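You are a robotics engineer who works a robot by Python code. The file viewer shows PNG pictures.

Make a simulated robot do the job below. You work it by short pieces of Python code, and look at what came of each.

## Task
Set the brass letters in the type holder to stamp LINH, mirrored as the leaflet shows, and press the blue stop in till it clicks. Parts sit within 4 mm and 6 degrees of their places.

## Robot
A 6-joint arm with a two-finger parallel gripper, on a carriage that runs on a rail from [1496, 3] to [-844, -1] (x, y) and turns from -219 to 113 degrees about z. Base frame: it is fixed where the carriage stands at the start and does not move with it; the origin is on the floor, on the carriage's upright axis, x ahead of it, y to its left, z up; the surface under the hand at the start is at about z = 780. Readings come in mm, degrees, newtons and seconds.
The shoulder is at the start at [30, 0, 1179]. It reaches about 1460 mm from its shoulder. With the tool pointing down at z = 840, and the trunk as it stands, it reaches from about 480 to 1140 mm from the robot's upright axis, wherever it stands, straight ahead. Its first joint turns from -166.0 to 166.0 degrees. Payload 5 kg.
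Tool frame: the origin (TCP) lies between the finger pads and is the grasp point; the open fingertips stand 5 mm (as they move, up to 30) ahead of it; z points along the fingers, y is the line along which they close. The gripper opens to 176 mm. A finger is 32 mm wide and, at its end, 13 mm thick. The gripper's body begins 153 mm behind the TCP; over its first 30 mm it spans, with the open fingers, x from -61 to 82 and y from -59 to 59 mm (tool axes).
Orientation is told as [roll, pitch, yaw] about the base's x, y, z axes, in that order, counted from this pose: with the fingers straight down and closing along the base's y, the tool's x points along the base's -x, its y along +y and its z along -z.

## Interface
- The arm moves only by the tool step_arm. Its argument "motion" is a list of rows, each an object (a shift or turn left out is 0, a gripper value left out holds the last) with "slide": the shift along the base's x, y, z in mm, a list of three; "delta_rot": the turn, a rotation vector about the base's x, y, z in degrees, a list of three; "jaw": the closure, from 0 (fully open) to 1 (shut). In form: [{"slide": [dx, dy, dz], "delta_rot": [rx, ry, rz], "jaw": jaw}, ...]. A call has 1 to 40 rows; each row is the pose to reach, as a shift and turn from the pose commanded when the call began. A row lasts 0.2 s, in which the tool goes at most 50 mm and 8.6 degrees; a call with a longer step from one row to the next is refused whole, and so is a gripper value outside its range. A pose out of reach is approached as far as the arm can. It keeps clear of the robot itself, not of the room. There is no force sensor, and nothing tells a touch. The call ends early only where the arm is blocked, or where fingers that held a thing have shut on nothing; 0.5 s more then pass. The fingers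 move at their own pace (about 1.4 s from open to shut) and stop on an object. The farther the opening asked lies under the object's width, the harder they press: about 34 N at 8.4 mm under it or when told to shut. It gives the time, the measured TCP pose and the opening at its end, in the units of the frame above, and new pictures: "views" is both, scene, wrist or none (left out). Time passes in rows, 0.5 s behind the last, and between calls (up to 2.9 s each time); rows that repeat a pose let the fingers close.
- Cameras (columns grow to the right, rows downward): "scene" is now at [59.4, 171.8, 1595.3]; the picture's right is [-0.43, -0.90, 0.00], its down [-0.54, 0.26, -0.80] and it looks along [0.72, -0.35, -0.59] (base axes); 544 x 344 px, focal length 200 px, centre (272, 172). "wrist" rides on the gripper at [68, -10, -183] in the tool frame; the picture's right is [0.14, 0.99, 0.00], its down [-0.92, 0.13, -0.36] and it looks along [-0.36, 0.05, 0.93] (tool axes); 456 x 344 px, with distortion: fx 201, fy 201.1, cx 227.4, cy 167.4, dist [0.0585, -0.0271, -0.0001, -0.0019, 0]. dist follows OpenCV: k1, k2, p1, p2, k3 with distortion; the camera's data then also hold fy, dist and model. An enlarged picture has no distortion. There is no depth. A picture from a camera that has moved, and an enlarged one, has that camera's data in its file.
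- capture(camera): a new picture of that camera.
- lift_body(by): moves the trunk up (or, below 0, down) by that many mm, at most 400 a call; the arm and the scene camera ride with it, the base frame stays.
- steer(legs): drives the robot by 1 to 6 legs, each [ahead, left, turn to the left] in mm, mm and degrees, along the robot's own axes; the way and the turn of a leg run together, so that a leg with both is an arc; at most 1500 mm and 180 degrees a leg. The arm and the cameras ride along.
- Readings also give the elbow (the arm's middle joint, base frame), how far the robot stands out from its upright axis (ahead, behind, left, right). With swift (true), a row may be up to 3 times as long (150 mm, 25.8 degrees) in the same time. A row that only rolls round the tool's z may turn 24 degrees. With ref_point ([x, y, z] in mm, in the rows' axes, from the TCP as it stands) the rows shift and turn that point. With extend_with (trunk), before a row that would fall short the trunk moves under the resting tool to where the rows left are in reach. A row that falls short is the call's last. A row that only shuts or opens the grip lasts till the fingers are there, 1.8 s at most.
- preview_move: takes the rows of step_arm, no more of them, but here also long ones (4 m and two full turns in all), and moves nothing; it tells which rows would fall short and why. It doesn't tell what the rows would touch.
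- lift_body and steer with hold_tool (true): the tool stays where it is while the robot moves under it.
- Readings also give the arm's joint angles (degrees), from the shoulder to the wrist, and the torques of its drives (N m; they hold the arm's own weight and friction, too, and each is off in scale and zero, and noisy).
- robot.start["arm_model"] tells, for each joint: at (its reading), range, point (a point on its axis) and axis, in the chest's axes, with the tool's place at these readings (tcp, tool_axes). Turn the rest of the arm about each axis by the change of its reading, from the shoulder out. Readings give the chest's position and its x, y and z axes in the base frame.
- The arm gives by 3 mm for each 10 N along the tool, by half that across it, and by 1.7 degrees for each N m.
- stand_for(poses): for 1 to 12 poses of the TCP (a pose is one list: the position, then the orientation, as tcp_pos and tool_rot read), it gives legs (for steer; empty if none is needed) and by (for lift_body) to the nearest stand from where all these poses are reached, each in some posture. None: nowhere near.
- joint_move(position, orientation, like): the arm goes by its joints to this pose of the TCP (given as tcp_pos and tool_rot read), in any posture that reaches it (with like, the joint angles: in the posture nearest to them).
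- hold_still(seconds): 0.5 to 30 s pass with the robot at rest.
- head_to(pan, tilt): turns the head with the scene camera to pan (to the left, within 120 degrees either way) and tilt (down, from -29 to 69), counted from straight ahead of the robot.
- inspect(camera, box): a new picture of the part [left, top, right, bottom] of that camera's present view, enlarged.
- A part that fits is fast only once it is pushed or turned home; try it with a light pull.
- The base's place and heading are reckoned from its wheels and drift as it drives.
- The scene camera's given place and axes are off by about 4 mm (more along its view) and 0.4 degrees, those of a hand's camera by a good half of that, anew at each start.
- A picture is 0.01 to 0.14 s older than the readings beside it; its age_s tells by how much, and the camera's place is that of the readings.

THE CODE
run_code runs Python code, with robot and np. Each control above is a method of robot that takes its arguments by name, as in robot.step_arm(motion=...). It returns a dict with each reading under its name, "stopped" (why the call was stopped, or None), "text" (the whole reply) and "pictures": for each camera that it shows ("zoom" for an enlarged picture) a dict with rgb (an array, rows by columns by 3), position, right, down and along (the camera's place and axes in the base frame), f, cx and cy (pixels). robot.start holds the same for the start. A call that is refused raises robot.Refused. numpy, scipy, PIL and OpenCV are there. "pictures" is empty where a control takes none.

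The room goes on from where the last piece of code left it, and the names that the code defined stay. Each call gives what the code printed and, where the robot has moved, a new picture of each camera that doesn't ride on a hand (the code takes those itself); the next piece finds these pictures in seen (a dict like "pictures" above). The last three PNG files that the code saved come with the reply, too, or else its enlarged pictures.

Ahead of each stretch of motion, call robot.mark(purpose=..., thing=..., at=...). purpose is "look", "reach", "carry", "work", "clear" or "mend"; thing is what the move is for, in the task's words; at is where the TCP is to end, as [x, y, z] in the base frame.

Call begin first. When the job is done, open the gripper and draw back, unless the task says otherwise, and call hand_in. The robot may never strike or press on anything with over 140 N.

Request:
begin()

```text
The code runs in /workdir/runs/start0.
t: 0.0
tcp_pos: [152.0, -741.8, 1037.4]
tool_rot: [-0.1, -0.1, 0.0]
gripper_width: 176.2
joint angles: [80.7, 34.4, 0.0, 103.7, 0.0, 41.9, -80.7]
joint torques: [-2.29, -54.04, 0.61, -11.66, 0.34, 0.49, 0.92]
elbow: [93.3, -399.5, 1690.4]
trunk travel left (down, up): [-146.0, 204.0]
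robot x, y, heading: [1.8, -2.9, 0.1]
stands out: [1726.0, 1074.0, 360.0, 862.0]
chest position: [1.1, -0.4, 1179.2]
chest axes: [[1.0, 0.0, 0.0], [0.0, 1.0, 0.0], [0.0, 0.0, 1.0]]
head pan, tilt: [-25.7, 36.5]
at 0 s; pictures: scene
```

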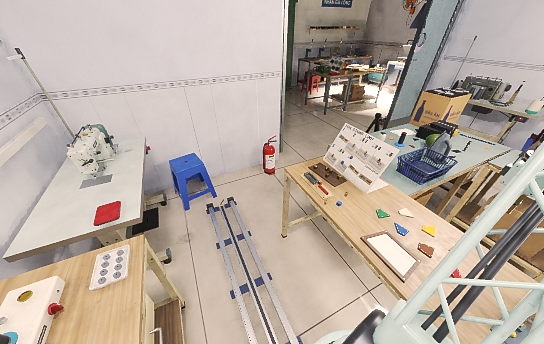

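```python
print(robot.start.keys())
print(robot.start['text'])
print(robot.start['arm_model'])
for k,v in robot.start['pictures'].items(): print(k,{a:b for a,b in v.items() if a!='rgb'})
r=robot.inspect(camera='scene',box=[285,115,405,205])
print(r['text'])
r2=robot.inspect(camera='scene',box=[320,118,404,198])
r3=robot.capture(camera='wrist')
from PIL import Image
Image.fromarray(r['pictures']['zoom']['rgb']).save('a.png')
Image.fromarray(r2['pictures']['zoom']['rgb']).save('b.png')
Image.fromarray(r3['pictures']['wrist']['rgb']).save('c.png')
```

```text
dict_keys(['stopped', 'text', 't', 'tcp_pos', 'tool_rot', 'gripper_width', 'joint angles', 'joint torques', 'elbow', 'trunk travel left (down, up)', 'robot x, y, heading', 'stands out', 'chest position', 'chest axes', 'head pan, tilt', 'pictures', 'arm_model'])
t: 0.0
tcp_pos: [152.0, -741.8, 1037.4]
tool_rot: [-0.1, -0.1, 0.0]
gripper_width: 176.2
joint angles: [80.7, 34.4, 0.0, 103.7, 0.0, 41.9, -80.7]
joint torques: [-2.29, -54.04, 0.61, -11.66, 0.34, 0.49, 0.92]
elbow: [93.3, -399.5, 1690.4]
trunk travel left (down, up): [-146.0, 204.0]
robot x, y, heading: [1.8, -2.9, 0.1]
stands out: [1726.0, 1074.0, 360.0, 862.0]
chest position: [1.1, -0.4, 1179.2]
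chest axes: [[1.0, 0.0, 0.0], [0.0, 1.0, 0.0], [0.0, 0.0, 1.0]]
head pan, tilt: [-25.7, 36.5]
{'at': [80.68, 34.4, 0.0, 103.71, 0.0, 41.9, -80.68], 'range': [[-164.0, 164.0], [-84.0, 118.0], [0.0, 0.0], [2.0, 147.0], [-164.0, 164.0], [-115.0, 115.0], [-172.0, 172.0]], 'point': [[30.0, 0.0, -178.0], [30.0, 0.0, 0.0], [47.8, -108.7, 160.8], [95.4, -398.8, 510.6], [117.1, -531.0, 428.6], [151.7, -741.8, 190.5], [151.7, -741.8, 120.5]], 'axis': [[0.0, 0.0, -1.0], [0.9868, 0.1619, 0.0], [0.0, 0.0, 0.0], [0.9868, 0.1619, 0.0], [0.1081, -0.6589, -0.7444], [0.9868, 0.162, 0.0], [0.0, 0.0001, -1.0]], 'slides': [False, False, False, False, False, False, False], 'tcp': [151.7, -741.8, -142.5], 'tool_axes': [[-1.0, 0.0, 0.0], [0.0, 1.0, 0.0001], [0.0, 0.0001, -1.0]]}
scene {'position': array([  59.4,  171.8, 1595.3]), 'right': array([-0.434 , -0.9009,  0.    ]), 'down': array([-0.5358,  0.2581, -0.8039]), 'along': array([ 0.7242, -0.3489, -0.5947]), 'f': 200.2, 'cx': 272.0, 'cy': 172.0, 'age_s': 0.029}
wrist {'position': array([  83. , -751.4, 1219.7]), 'right': array([-1.402e-01,  9.901e-01, -1.000e-04]), 'down': array([0.9221, 0.1306, 0.3642]), 'along': array([ 0.3606,  0.051 , -0.9313]), 'f': 201.0, 'cx': 227.4, 'cy': 167.4, 'fy': 201.1, 'dist': array([ 0.0585, -0.0271, -0.0001, -0.0019,  0.    ]), 'model': 'radial', 'age_s': 0.04}
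3.82 times; it has an f, cx and cy of its own
at 0 s; pictures: a.png, b.png, c.png
```

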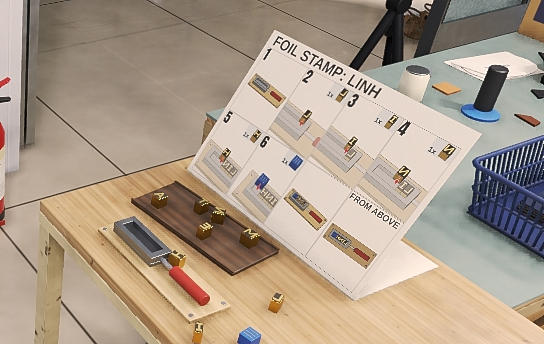

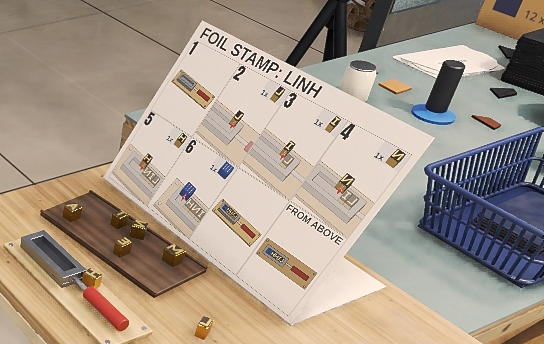

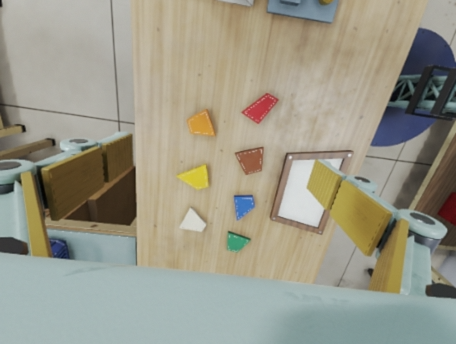

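```python
import cv2
def ray(p,u,v):
    if p.get('dist') is not None:
        K=np.array([[p['f'],0,p['cx']],[0,p.get('fy',p['f']),p['cy']],[0,0,1]])
        x,y=cv2.undistortPoints(np.array([[[u,v]]],float),K,np.array(p['dist']))[0,0]
    else:
        x=(u-p['cx'])/p['f'];y=(v-p['cy'])/p.get('fy',p['f'])
    d=np.array(p['along'])+x*np.array(p['right'])+y*np.array(p['down'])
    return np.array(p['position']),d/np.linalg.norm(d)
def onz(p,u,v,z):
    o,d=ray(p,u,v); return o+d*(z-o[2])/d[2]
def proj(p,X):
    X=np.atleast_2d(np.array(X,float))-p['position']
    c=np.stack([X@p['right'],X@p['down'],X@p['along']],1)
    if p.get('dist') is not None:
        K=np.array([[p['f'],0,p['cx']],[0,p.get('fy',p['f']),p['cy']],[0,0,1]])
        return cv2.projectPoints(c,np.zeros(3),np.zeros(3),K,np.array(p['dist']))[0][:,0]
    return np.stack([p['cx']+p['f']*c[:,0]/c[:,2],p['cy']+p.get('fy',p['f'])*c[:,1]/c[:,2]],1)
def sv(p,name,s=2):
    im=Image.fromarray(p['rgb'] if isinstance(p,dict) else p)
    im.resize((int(im.width*s),int(im.height*s)),Image.LANCZOS).save(name)
def zoom(cam,box):
    return robot.inspect(camera=cam,box=[int(b) for b in box])['pictures']['zoom']
np.set_printoptions(precision=2,suppress=True)
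z=r['pictures']['zoom']
print({a:b for a,b in z.items() if a!='rgb'})
for n,(u,v) in dict(holder=(143,243),handle=(205,300),A=(160,203),M=(249,243),l1=(276,307),blue=(249,341),I=(199,339),leafL=(190,172),leafR=(355,298),corner=(40,200)).items():
    print(n,onz(z,u,v,780))
a=zoom('scene',[296,160,356,210]); sv(a,'a.png')
b=zoom('scene',[322,120,402,196]); sv(b,'b.png',3)
```

```text
{'position': array([  59.4,  171.8, 1595.3]), 'right': array([-0.43, -0.9 ,  0.  ]), 'down': array([-0.54,  0.26, -0.8 ]), 'along': array([ 0.72, -0.35, -0.59]), 'f': 765.2, 'cx': -7.0, 'cy': 217.9, 'age_s': 0.029}
holder [ 875.33 -506.93  780.  ]
handle [ 713.69 -511.62  780.  ]
A [ 960.4  -603.36  780.  ]
M [ 796.41 -670.76  780.  ]
l1 [ 653.19 -600.54  780.  ]
blue [ 614.33 -513.72  780.  ]
I [ 649.56 -450.    780.  ]
leafL [1021.1  -717.86  780.  ]
leafR [ 615.22 -726.64  780.  ]
corner [1064.66 -409.03  780.  ]
at 0 s; pictures: a.png, b.png
```

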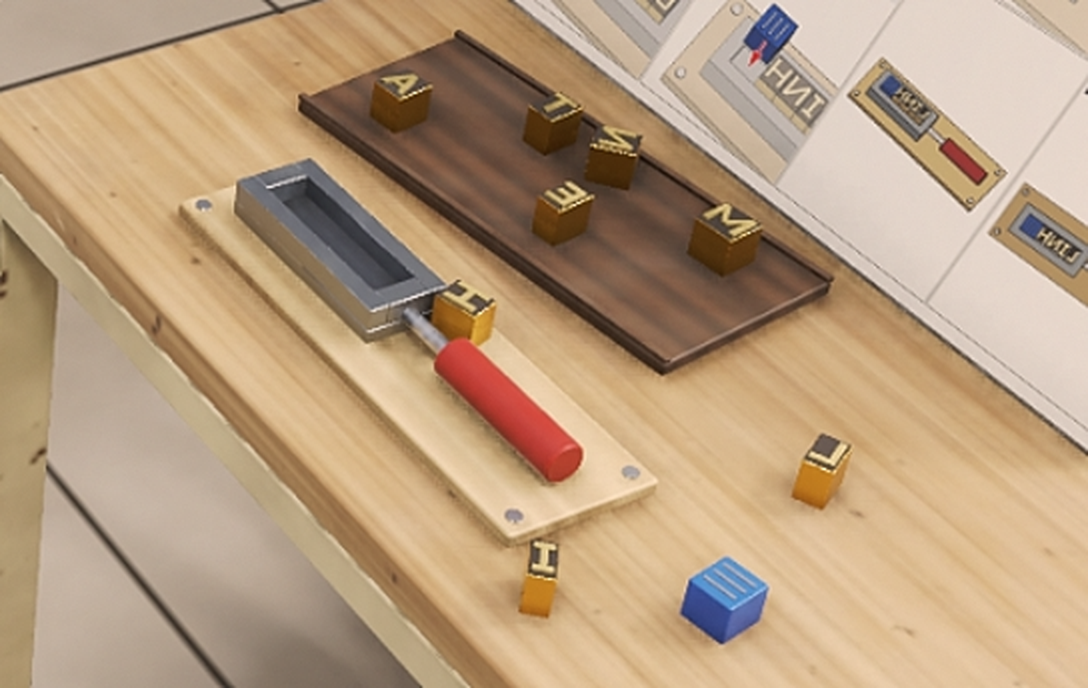

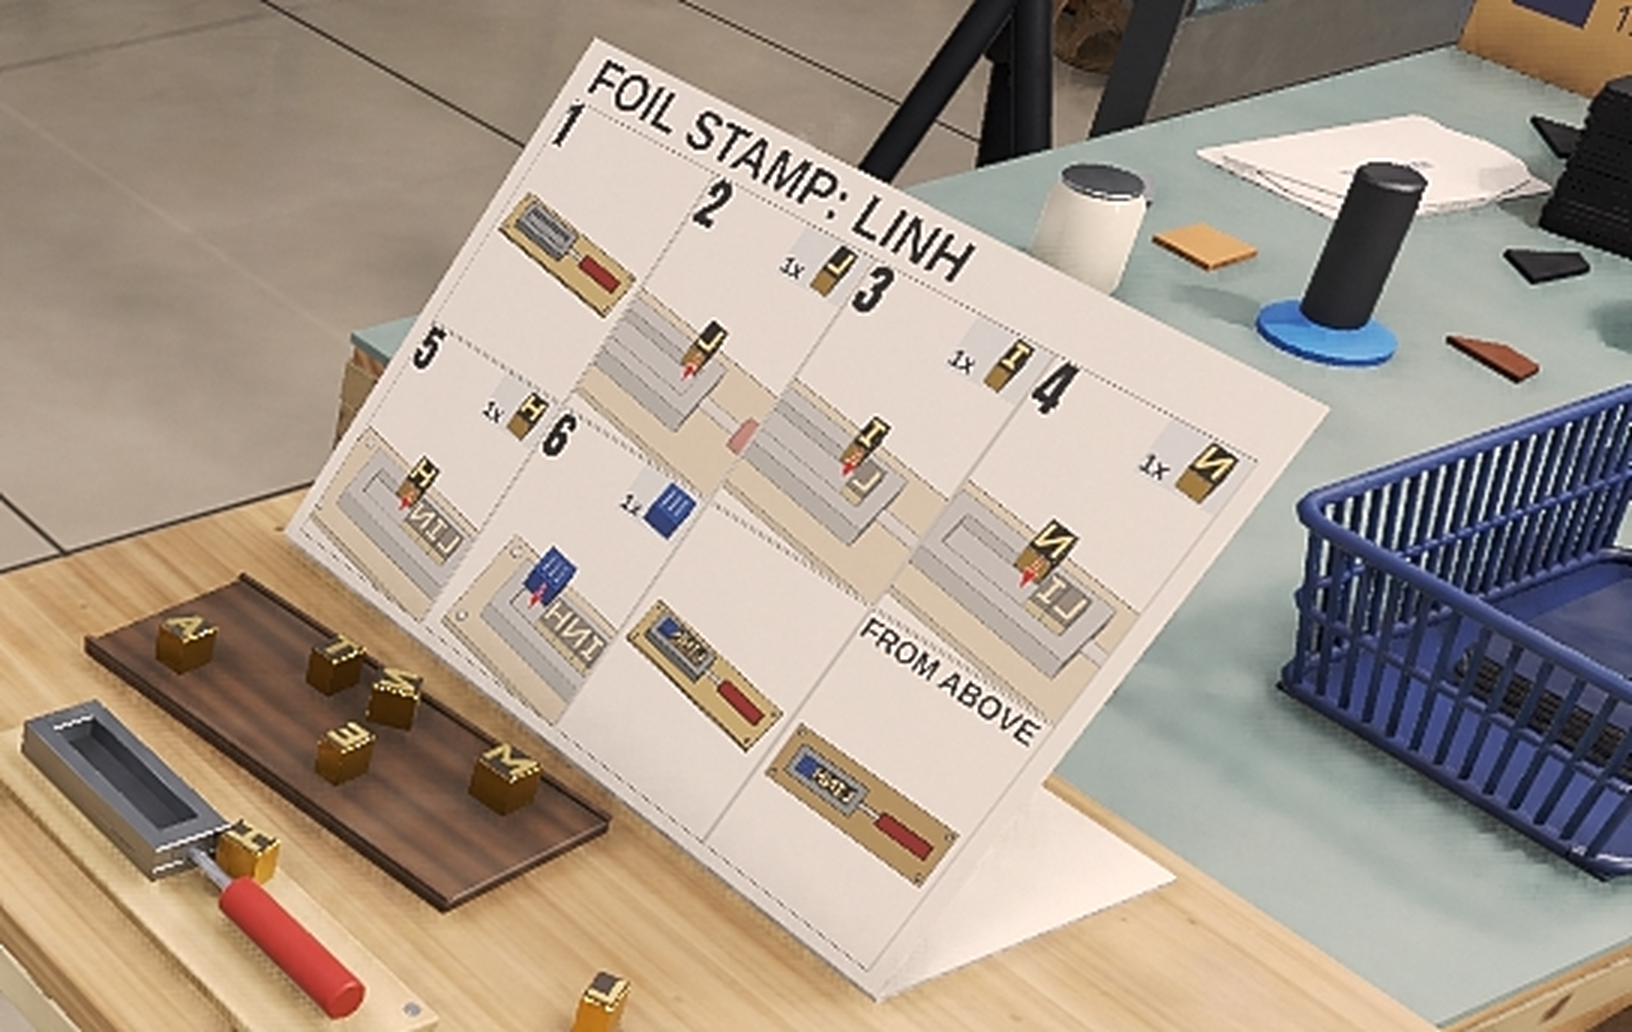

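```python
def ortho(p,x0,x1,y0,y1,z,s=4):
    # top view as seen by a person at the rail: right = -x, up = -y
    xs=np.arange(x1,x0,-1/s); ys=np.arange(y0,y1,1/s)
    X,Y=np.meshgrid(xs,ys)
    uv=proj(p,np.stack([X.ravel(),Y.ravel(),np.full(X.size,z)],1)).astype(np.float32)
    return cv2.remap(p['rgb'],uv[:,0].reshape(X.shape),uv[:,1].reshape(X.shape),cv2.INTER_CUBIC)
a=zoom('scene',[344,152,376,178]); sv(a,'a.png')
print({k:v for k,v in a.items() if k!='rgb'})
b=zoom('scene',[326,140,358,168]); sv(b,'b.png')
c=zoom('scene',[342,130,390,164]); sv(c,'c.png')
```

```text
{'position': array([  59.4,  171.8, 1595.3]), 'right': array([-0.43, -0.9 ,  0.  ]), 'down': array([-0.54,  0.26, -0.8 ]), 'along': array([ 0.72, -0.35, -0.59]), 'f': 2648.7, 'cx': -892.3, 'cy': 264.6, 'age_s': 0.029}
at 0 s; pictures: a.png, b.png, c.png
```

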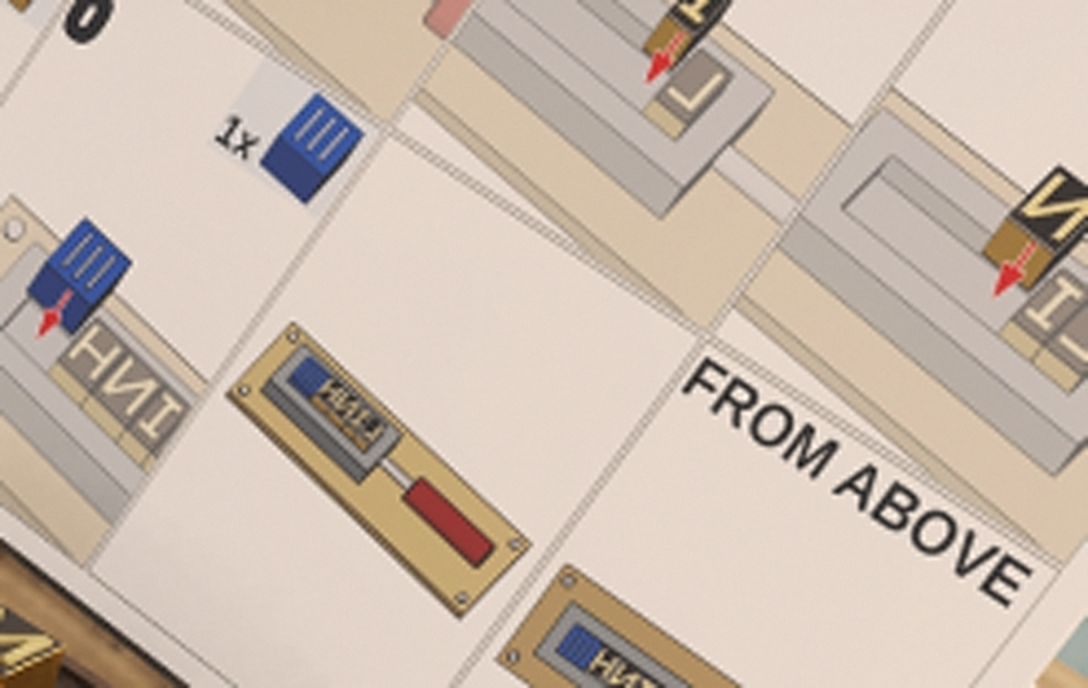

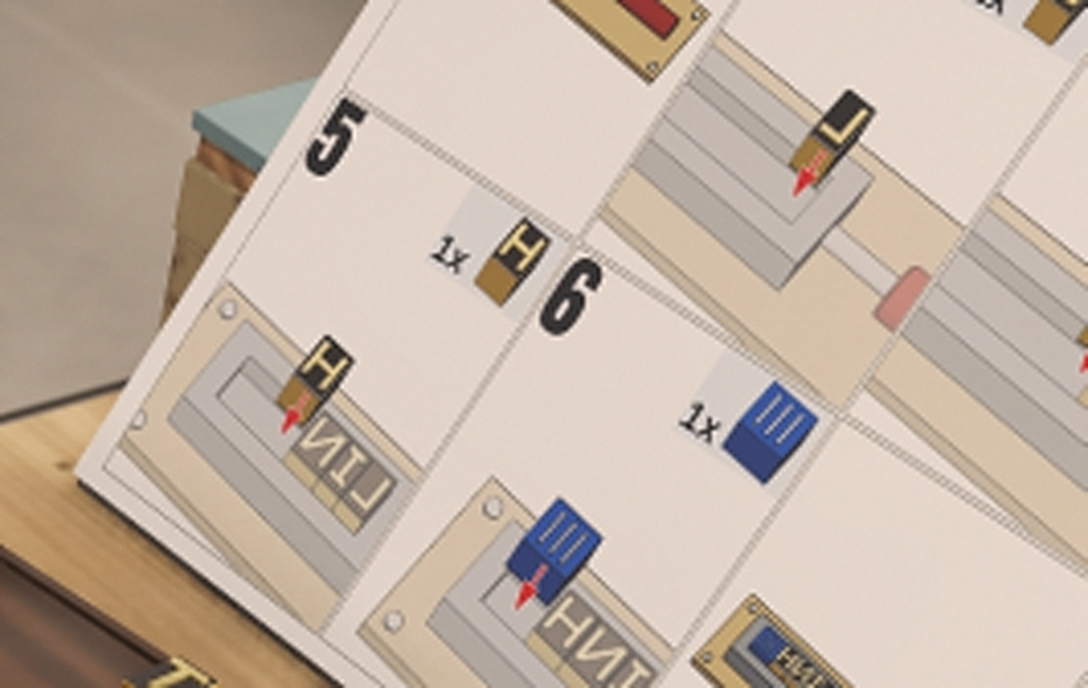

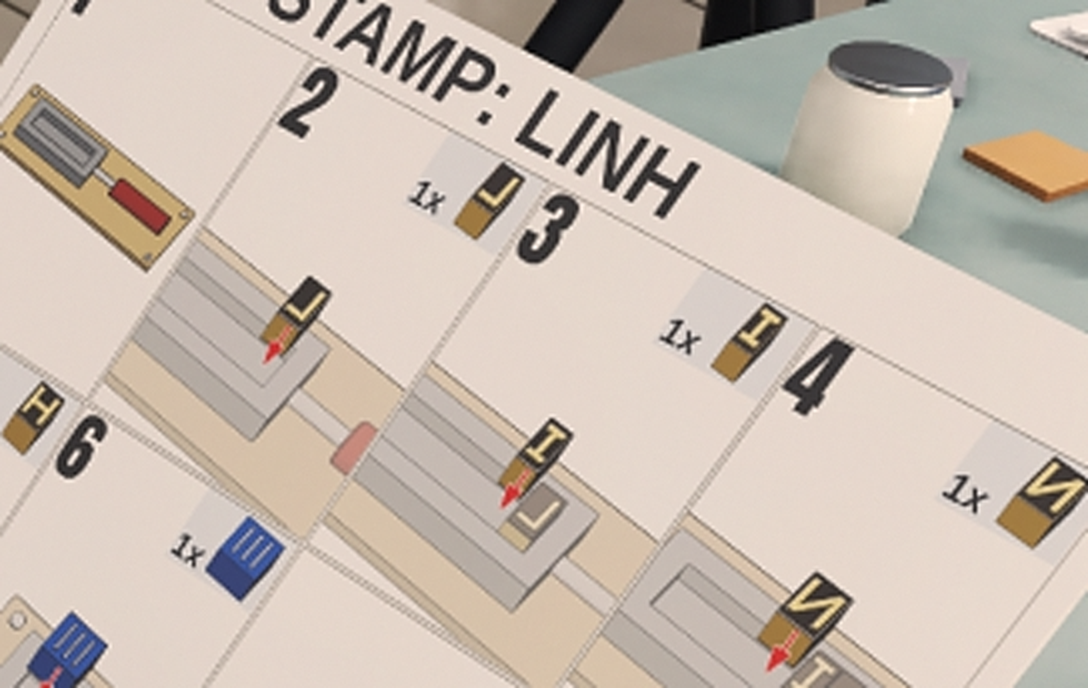

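```python
s1=zoom('scene',[302,161,344,189]); sv(s1,'a.png',2.5)
s2=zoom('scene',[314,184,350,209]); sv(s2,'b.png',2.5)
s0=zoom('scene',[296,160,356,210])
o=ortho(s0,560,1020,-740,-400,806,3); Image.fromarray(o).save('c.png')
```

```text
at 0 s; pictures: a.png, b.png, c.png
```

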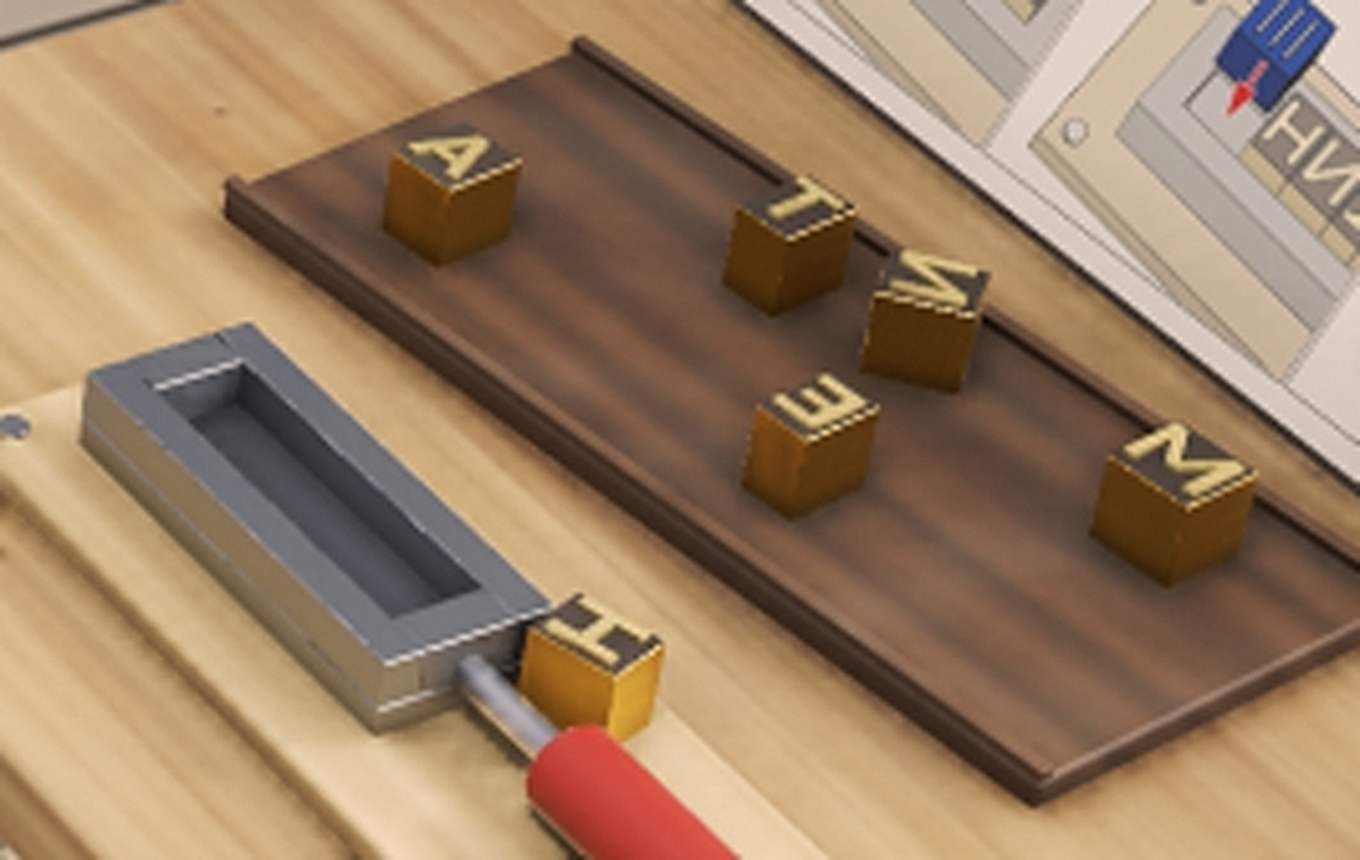

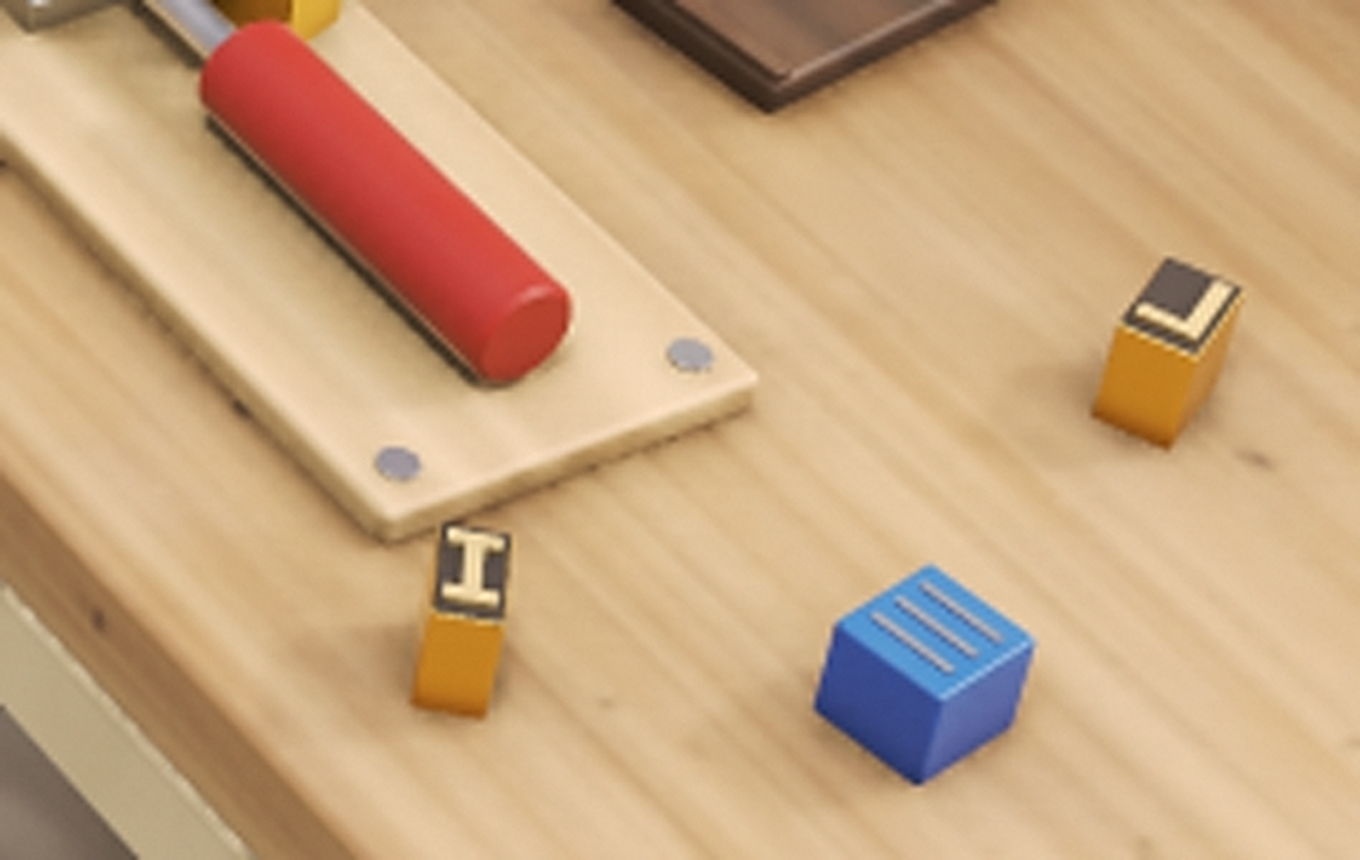

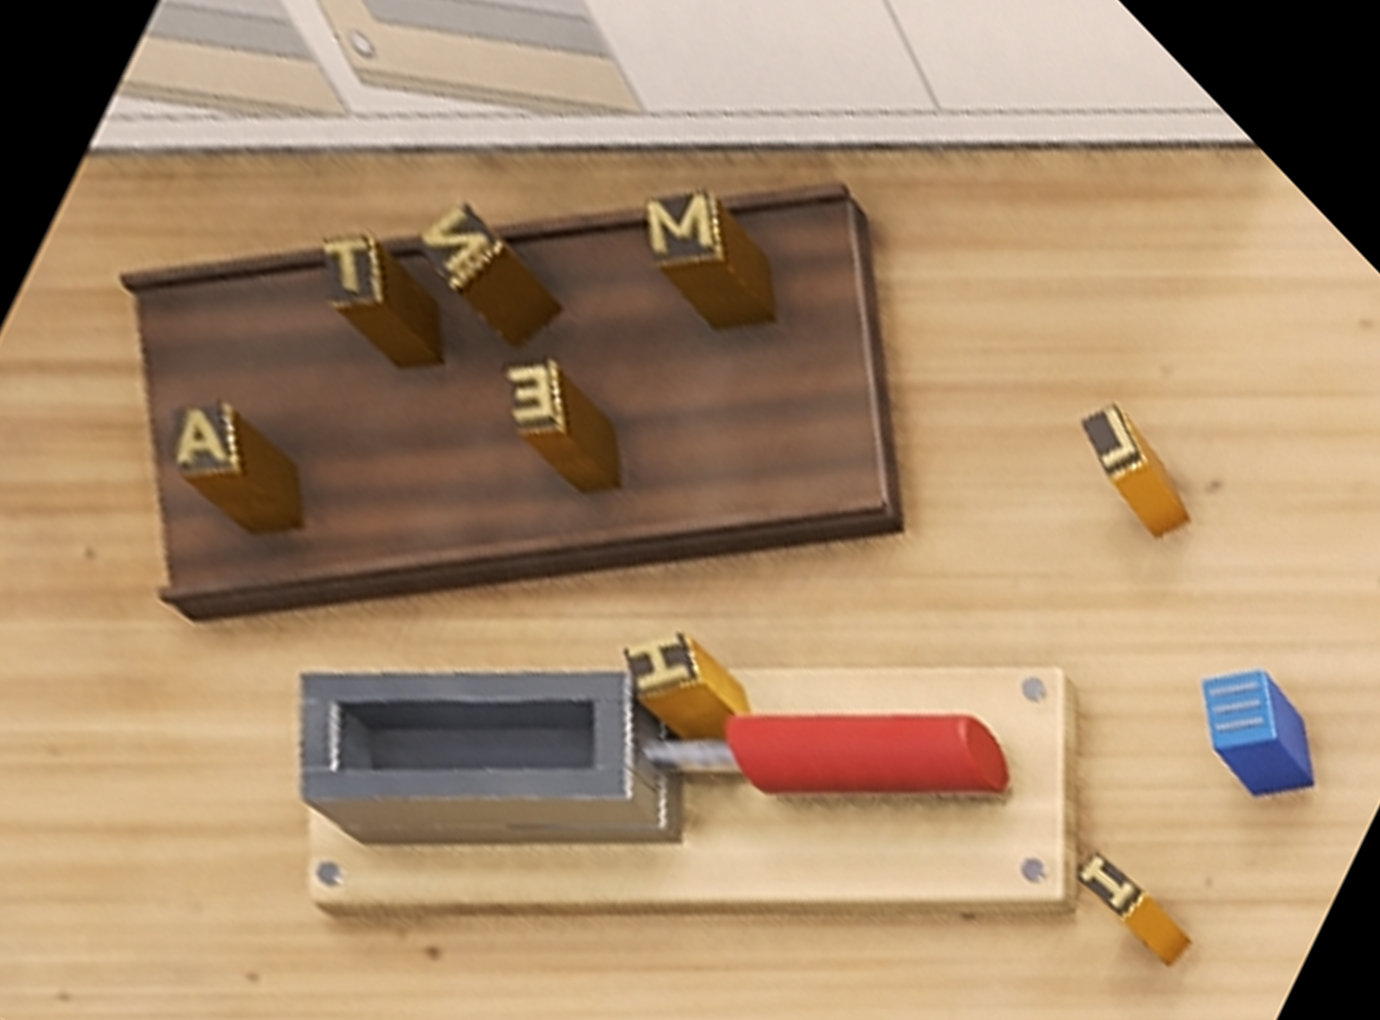

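```python
def height(p,bot,top,zb,s=2.5):
    B=onz(p,bot[0]/s,bot[1]/s,zb)
    o,d=ray(p,top[0]/s,top[1]/s)
    t=np.dot(B[:2]-o[:2],d[:2])/np.dot(d[:2],d[:2])
    return B,o+t*d
print('L',height(s2,(1170,448),(1192,352),780))
print('I',height(s2,(486,717),(502,620),780))
print('blue',height(s2,(920,785),(942,700),780))
print('board',height(s2,(385,543),(388,520),780))
print('holder',height(s1,(378,733),(386,663),786))
print('pocket',height(s1,(238,402),(244,363),792))
print('tray',height(s1,(1036,806),(1040,778),780))
print('N',height(s1,(961,393),(978,315),784))
print('M',height(s1,(1170,586),(1189,508),784))
def o2w(u,v,x1=1020,y0=-740,s=3): return np.array([x1-u/s,y0+v/s])
for n,uv in dict(L=(1113,440),I=(1110,885),N=(463,247),H=(661,662),B=(1240,705),p0=(595,735),p1=(335,735)).items(): print(n,o2w(*uv))
print(robot.stand_for(poses=[[866,-658,830,0,0,40],[866,-658,950,0,0,40],[900,-495,900,0,0,0],[650,-445,830,0,0,30]])['text'])
```

```text
L (array([ 641.42, -591.4 ,  780.  ]), array([ 642.26, -590.76,  801.71]))
I (array([ 641.15, -446.7 ,  780.  ]), array([ 641.83, -446.06,  801.78]))
blue (array([ 598.63, -500.2 ,  780.  ]), array([ 598.88, -500.01,  799.22]))
board (array([ 680.86, -456.76,  780.  ]), array([ 681.07, -456.55,  785.23]))
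holder (array([ 811.27, -476.24,  786.  ]), array([ 811.67, -475.77,  804.32]))
pocket (array([ 910.82, -508.78,  792.  ]), array([ 910.73, -508.89,  802.56]))
tray (array([ 740.18, -587.57,  780.  ]), array([ 740.58, -587.22,  787.26]))
N (array([ 853.26, -660.19,  784.  ]), array([ 853.32, -660.12,  805.19]))
M (array([ 780.48, -655.85,  784.  ]), array([ 780.61, -655.73,  804.79]))
L [ 649.   -593.33]
I [ 650. -445.]
N [ 865.67 -657.67]
H [ 799.67 -519.33]
B [ 606.67 -505.  ]
p0 [ 821.67 -495.  ]
p1 [ 908.33 -495.  ]
legs: [[223.3, 0.4, 0.0]]
by: 0.0
at 0 s; pictures: scene
```

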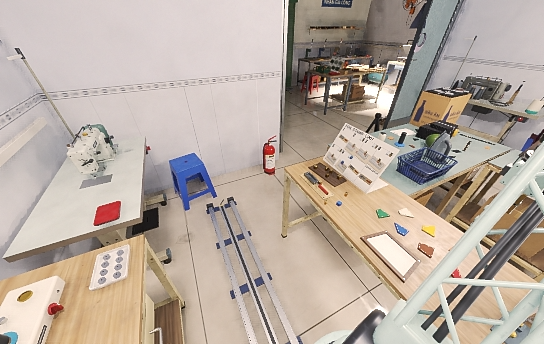

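```python
from scipy.spatial.transform import Rotation as Rot
R0=np.diag([-1.,1,-1])
def toolR(rpy): return Rot.from_euler('xyz',rpy,degrees=True).as_matrix()@R0
f1=zoom('wrist',[290,140,456,290]); sv(f1,'a.png',2.5)
f2=zoom('wrist',[0,115,160,250]); sv(f2,'b.png',2.5)
print({k:v for k,v in f1.items() if k!='rgb'})
st=robot.start
T=np.array(st['tcp_pos']);R=toolR(st['tool_rot'])
for sy,f in ((1,f1),(-1,f2)):
    for sx in (-16,16):
        print(sy,sx,proj(f,T+R@np.array([sx,sy*88.1,5]))*2.5)
# leaflet
for uv in [(275,29),(480,134)]:
    o,d=ray(z,*uv)
    x=1021 if uv[0]<300 else 615
    print(o+d*(x-o[0])/d[0])
```

```text
{'position': array([  83. , -751.4, 1219.7]), 'right': array([-0.14,  0.99, -0.  ]), 'down': array([0.92, 0.13, 0.36]), 'along': array([ 0.36,  0.05, -0.93]), 'f': 472.9, 'cx': -92.2, 'cy': 64.0, 'age_s': 0.04}
1 -16 [[246.62 288.72]]
1 16 [[300.9  120.48]]
-1 -16 [[916.03 337.15]]
-1 16 [[911.62 133.1 ]]
[1021.   -856.2  1048.26]
[ 615.   -870.43 1039.9 ]
at 0 s; pictures: a.png, b.png
```

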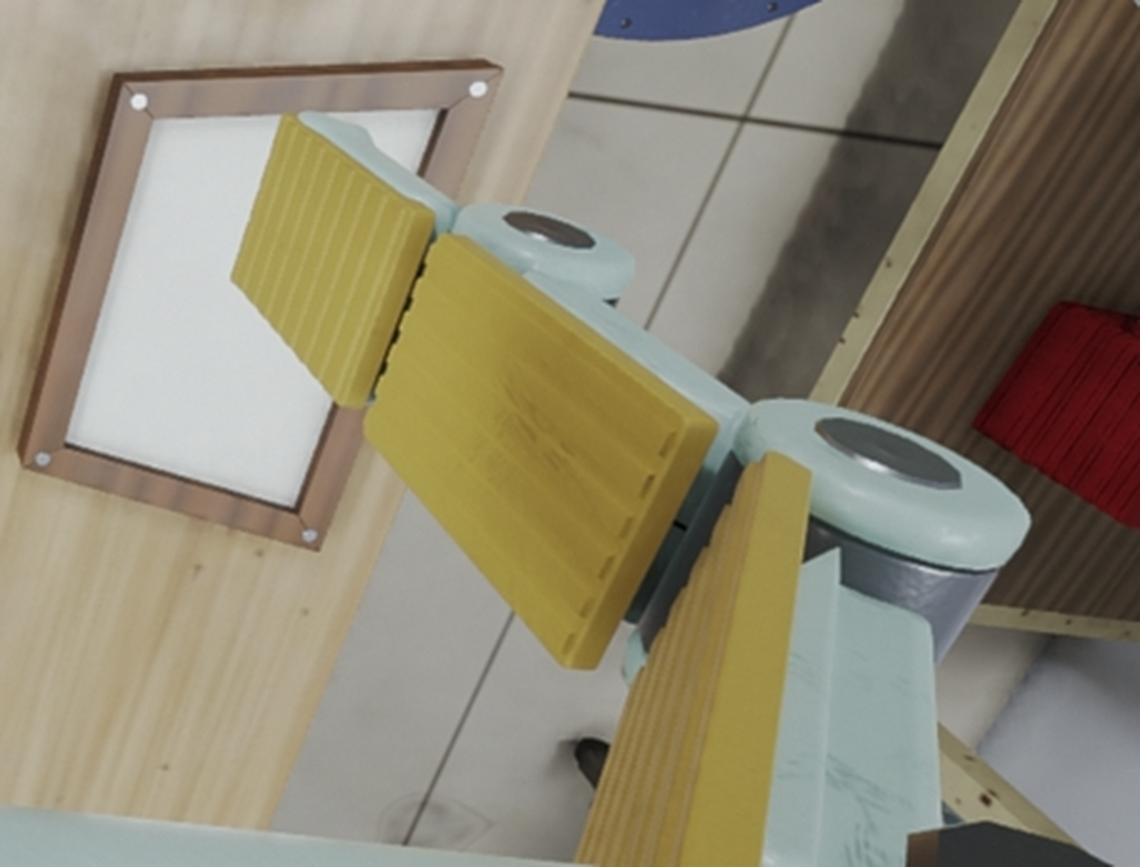

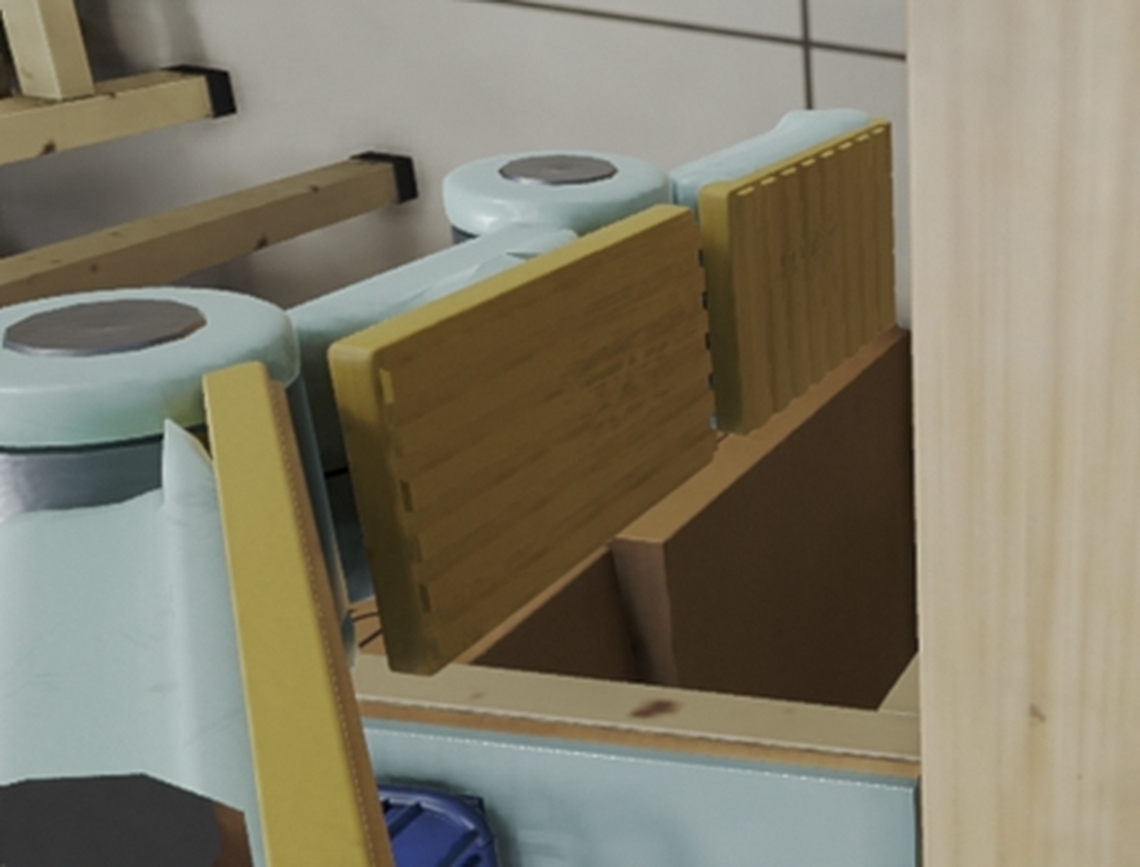

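```python
LOG=[]
last=robot.start
def brief(r):
    print('t',r['t'],'tcp',r['tcp_pos'],'rot',r['tool_rot'],'w',r['gripper_width'],'stopped',r['stopped']); print('  q',r['joint angles'],'tau',r['joint torques'])
robot.mark(purpose='reach',thing='brass letter L',at=[650,-597,823])
last=robot.steer(legs=[[250,0,0]]); print(last['text'])
CMD={'p':np.array(last['tcp_pos'],float),'R':Rot.from_euler('xyz',last['tool_rot'],degrees=True),'jaw':0.0}
from scipy.interpolate import PchipInterpolator
def jaw_for(w): return float(np.clip(1-w/176.2,0,1))
def plan(pts,rpy=None,jaw=None,v=40,wmax=7.5,nmin=2,rot_span=(0,1),jaw_span=(0,1),blend=25):
    """smooth path from the commanded pose through pts (corners rounded)"""
    P=[CMD['p']]+[np.array(p,float) for p in pts]
    dense=[P[0]]
    for i in range(1,len(P)-1):
        a,b,c=P[i-1],P[i],P[i+1]
        la,lc=np.linalg.norm(b-a),np.linalg.norm(c-b)
        s=b+(a-b)/la*min(blend,la*0.5); e=b+(c-b)/lc*min(blend,lc*0.5)
        for t in np.linspace(0,1,15): dense.append((1-t)**2*s+2*t*(1-t)*b+t*t*e)
    dense.append(P[-1]); dense=np.array(dense)
    S=np.r_[0,np.cumsum(np.linalg.norm(np.diff(dense,axis=0),axis=1)+1e-9)]
    R1=CMD['R'] if rpy is None else (rpy if isinstance(rpy,Rot) else Rot.from_euler('xyz',rpy,degrees=True))
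    rv=(R1*CMD['R'].inv()).as_rotvec(degrees=True)
    n=nmin
    while True:
        t=np.arange(0,n+1)/n
        u=0.35*t+0.65*(0.5-0.5*np.cos(np.pi*t))
        pos=np.stack([np.interp(u*S[-1],S,dense[:,k]) for k in range(3)],1)
        ur=np.clip((u-rot_span[0])/(rot_span[1]-rot_span[0]),0,1)
        if np.linalg.norm(np.diff(pos,axis=0),axis=1).max()<=v and np.diff(ur).max()*np.linalg.norm(rv)<=wmax: break
        n+=1
    uj=np.clip((t-jaw_span[0])/(jaw_span[1]-jaw_span[0]),0,1)
    rows=[]
    for i in range(1,n+1):
        row={'slide':[float(x) for x in pos[i]-CMD['p']],'delta_rot':[float(x) for x in rv*ur[i]]}
        if jaw is not None: row['jaw']=float(CMD['jaw']+(jaw-CMD['jaw'])*uj[i])
        rows.append(row)
    return rows
def run(rows,**kw):
    global last
    assert len(rows)<=40,len(rows)
    last=robot.step_arm(motion=rows,**kw)
    e=rows[-1]
    if last['stopped'] is None:
        CMD['p']=CMD['p']+np.array(e.get('slide',[0,0,0])); CMD['R']=Rot.from_rotvec(e.get('delta_rot',[0,0,0]),degrees=True)*CMD['R']
    else:
        print(last['text'])
        CMD['p']=np.array(last['tcp_pos'],float); CMD['R']=Rot.from_euler('xyz',last['tool_rot'],degrees=True)
    for r_ in rows:
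        if 'jaw' in r_: CMD['jaw']=r_['jaw']
    LOG.append((CMD['p'].copy(),CMD['R'].as_euler('xyz',degrees=True),last))
    print('cmd',CMD['p'],CMD['R'].as_euler('xyz',degrees=True),'rows',len(rows)); brief(last)
    return last
sc1=zoom('scene',[300,170,420,270]); sv(sc1,'a.png',2.5)
rows=plan([[649,-596,905]],rpy=[0,0,23],jaw=jaw_for(50))
print(robot.preview_move(motion=rows)['text'])
```

```text
t: 2.0
tcp_pos: [409.3, -740.1, 1037.5]
tool_rot: [0.0, 0.1, 0.3]
gripper_width: 176.2
joint angles: [80.6, 34.4, 0.0, 103.7, -0.2, 41.9, -80.5]
joint torques: [-3.08, -55.63, -0.64, -11.32, 0.67, 0.56, 0.79]
elbow: [351.5, -396.9, 1690.2]
trunk travel left (down, up): [-146.0, 204.0]
robot x, y, heading: [251.3, 0.1, 0.2]
stands out: [1473.0, 1328.0, 360.0, 862.0]
chest position: [253.1, 1.0, 1180.1]
chest axes: [[1.0, 0.0057, 0.0001], [-0.0057, 1.0, 0.0], [-0.0001, 0.0, 1.0]]
head pan, tilt: [-25.7, 36.5]
every row is in reach
at 2 s; pictures: scene, a.png
```

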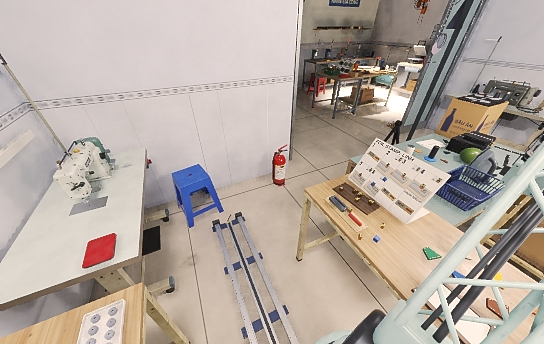

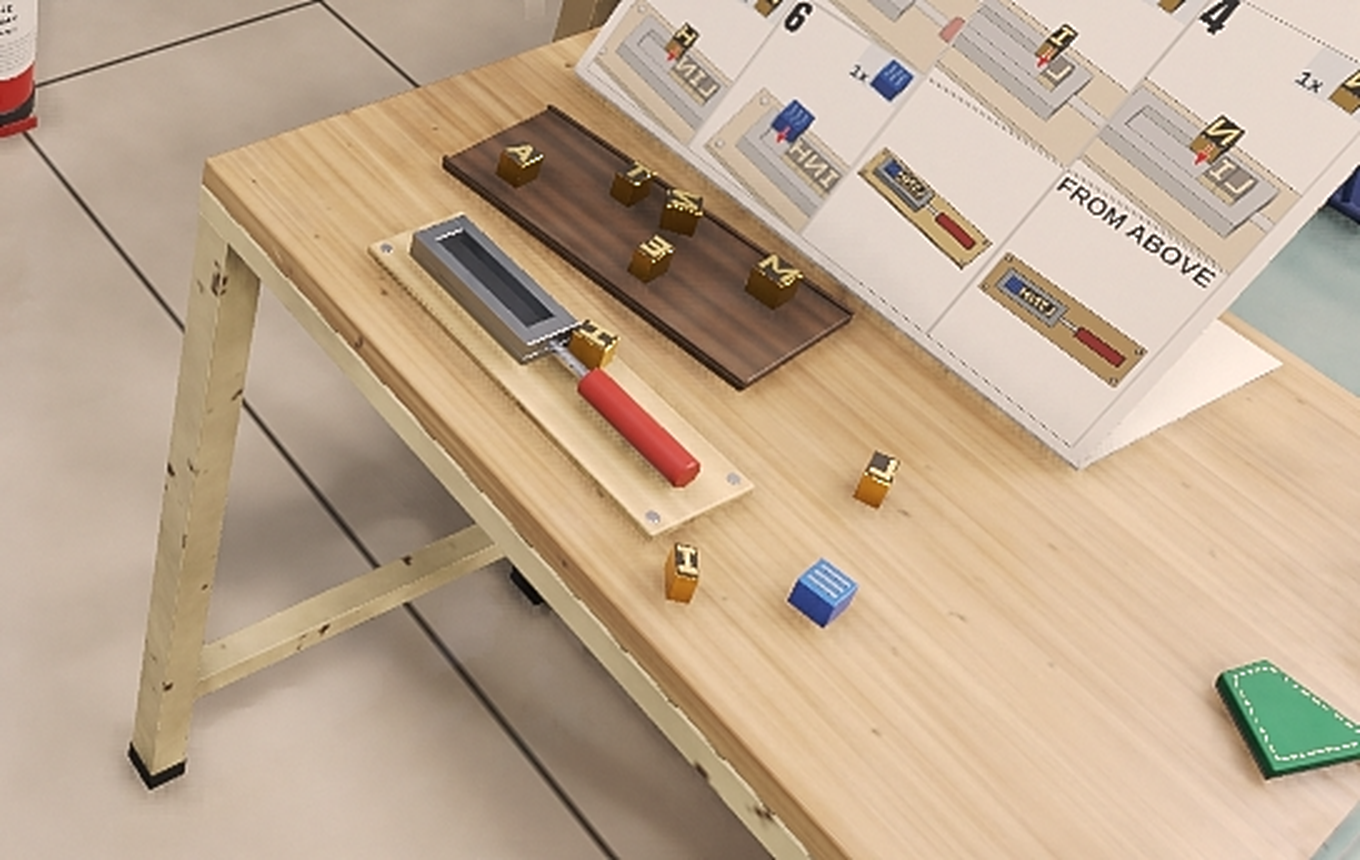

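```python
PICS={}
def zoom_at(cam,X,half=38,name=None):
    c=robot.capture(camera=cam)['pictures'][cam]
    u,v=proj(c,X)[0]; H,W=c['rgb'].shape[:2]
    hv=half*H/W
    u=np.clip(u,half,W-half); v=np.clip(v,hv,H-hv)
    p=zoom(cam,[round(u-half),round(v-hv),round(u+half),round(v+hv)])
    p['tcp']=np.array(last['tcp_pos']);p['rot']=np.array(last['tool_rot']);p['w']=last['gripper_width']
    if name: PICS[name]=p
    return p
p=zoom_at('scene',[830,-505,800],20,'sc_holder'); sv(p,'a.png',2.5)
p=zoom_at('wrist',[630,-525,790],48,'w0'); sv(p,'b.png',3)
p=zoom_at('scene',[780,-550,800],45,'sc_all')
o=ortho(p,560,1020,-740,-400,802,3); Image.fromarray(o).save('c.png')
np.set_printoptions(precision=4)
print({k:v for k,v in PICS['w0'].items() if k!='rgb'})
np.set_printoptions(precision=2)
```

```text
{'position': array([ 341.8, -749.7, 1219.5]), 'right': array([-0.1443,  0.9895,  0.002 ]), 'down': array([0.9235, 0.1339, 0.3597]), 'along': array([ 0.3556,  0.0538, -0.933 ]), 'f': 969.9, 'cx': -108.6, 'cy': -91.7, 'age_s': 0.035, 'tcp': array([ 409.3, -740.1, 1037.5]), 'rot': array([0. , 0.1, 0.3]), 'w': 176.2}
at 2 s; pictures: a.png, b.png, c.png
```

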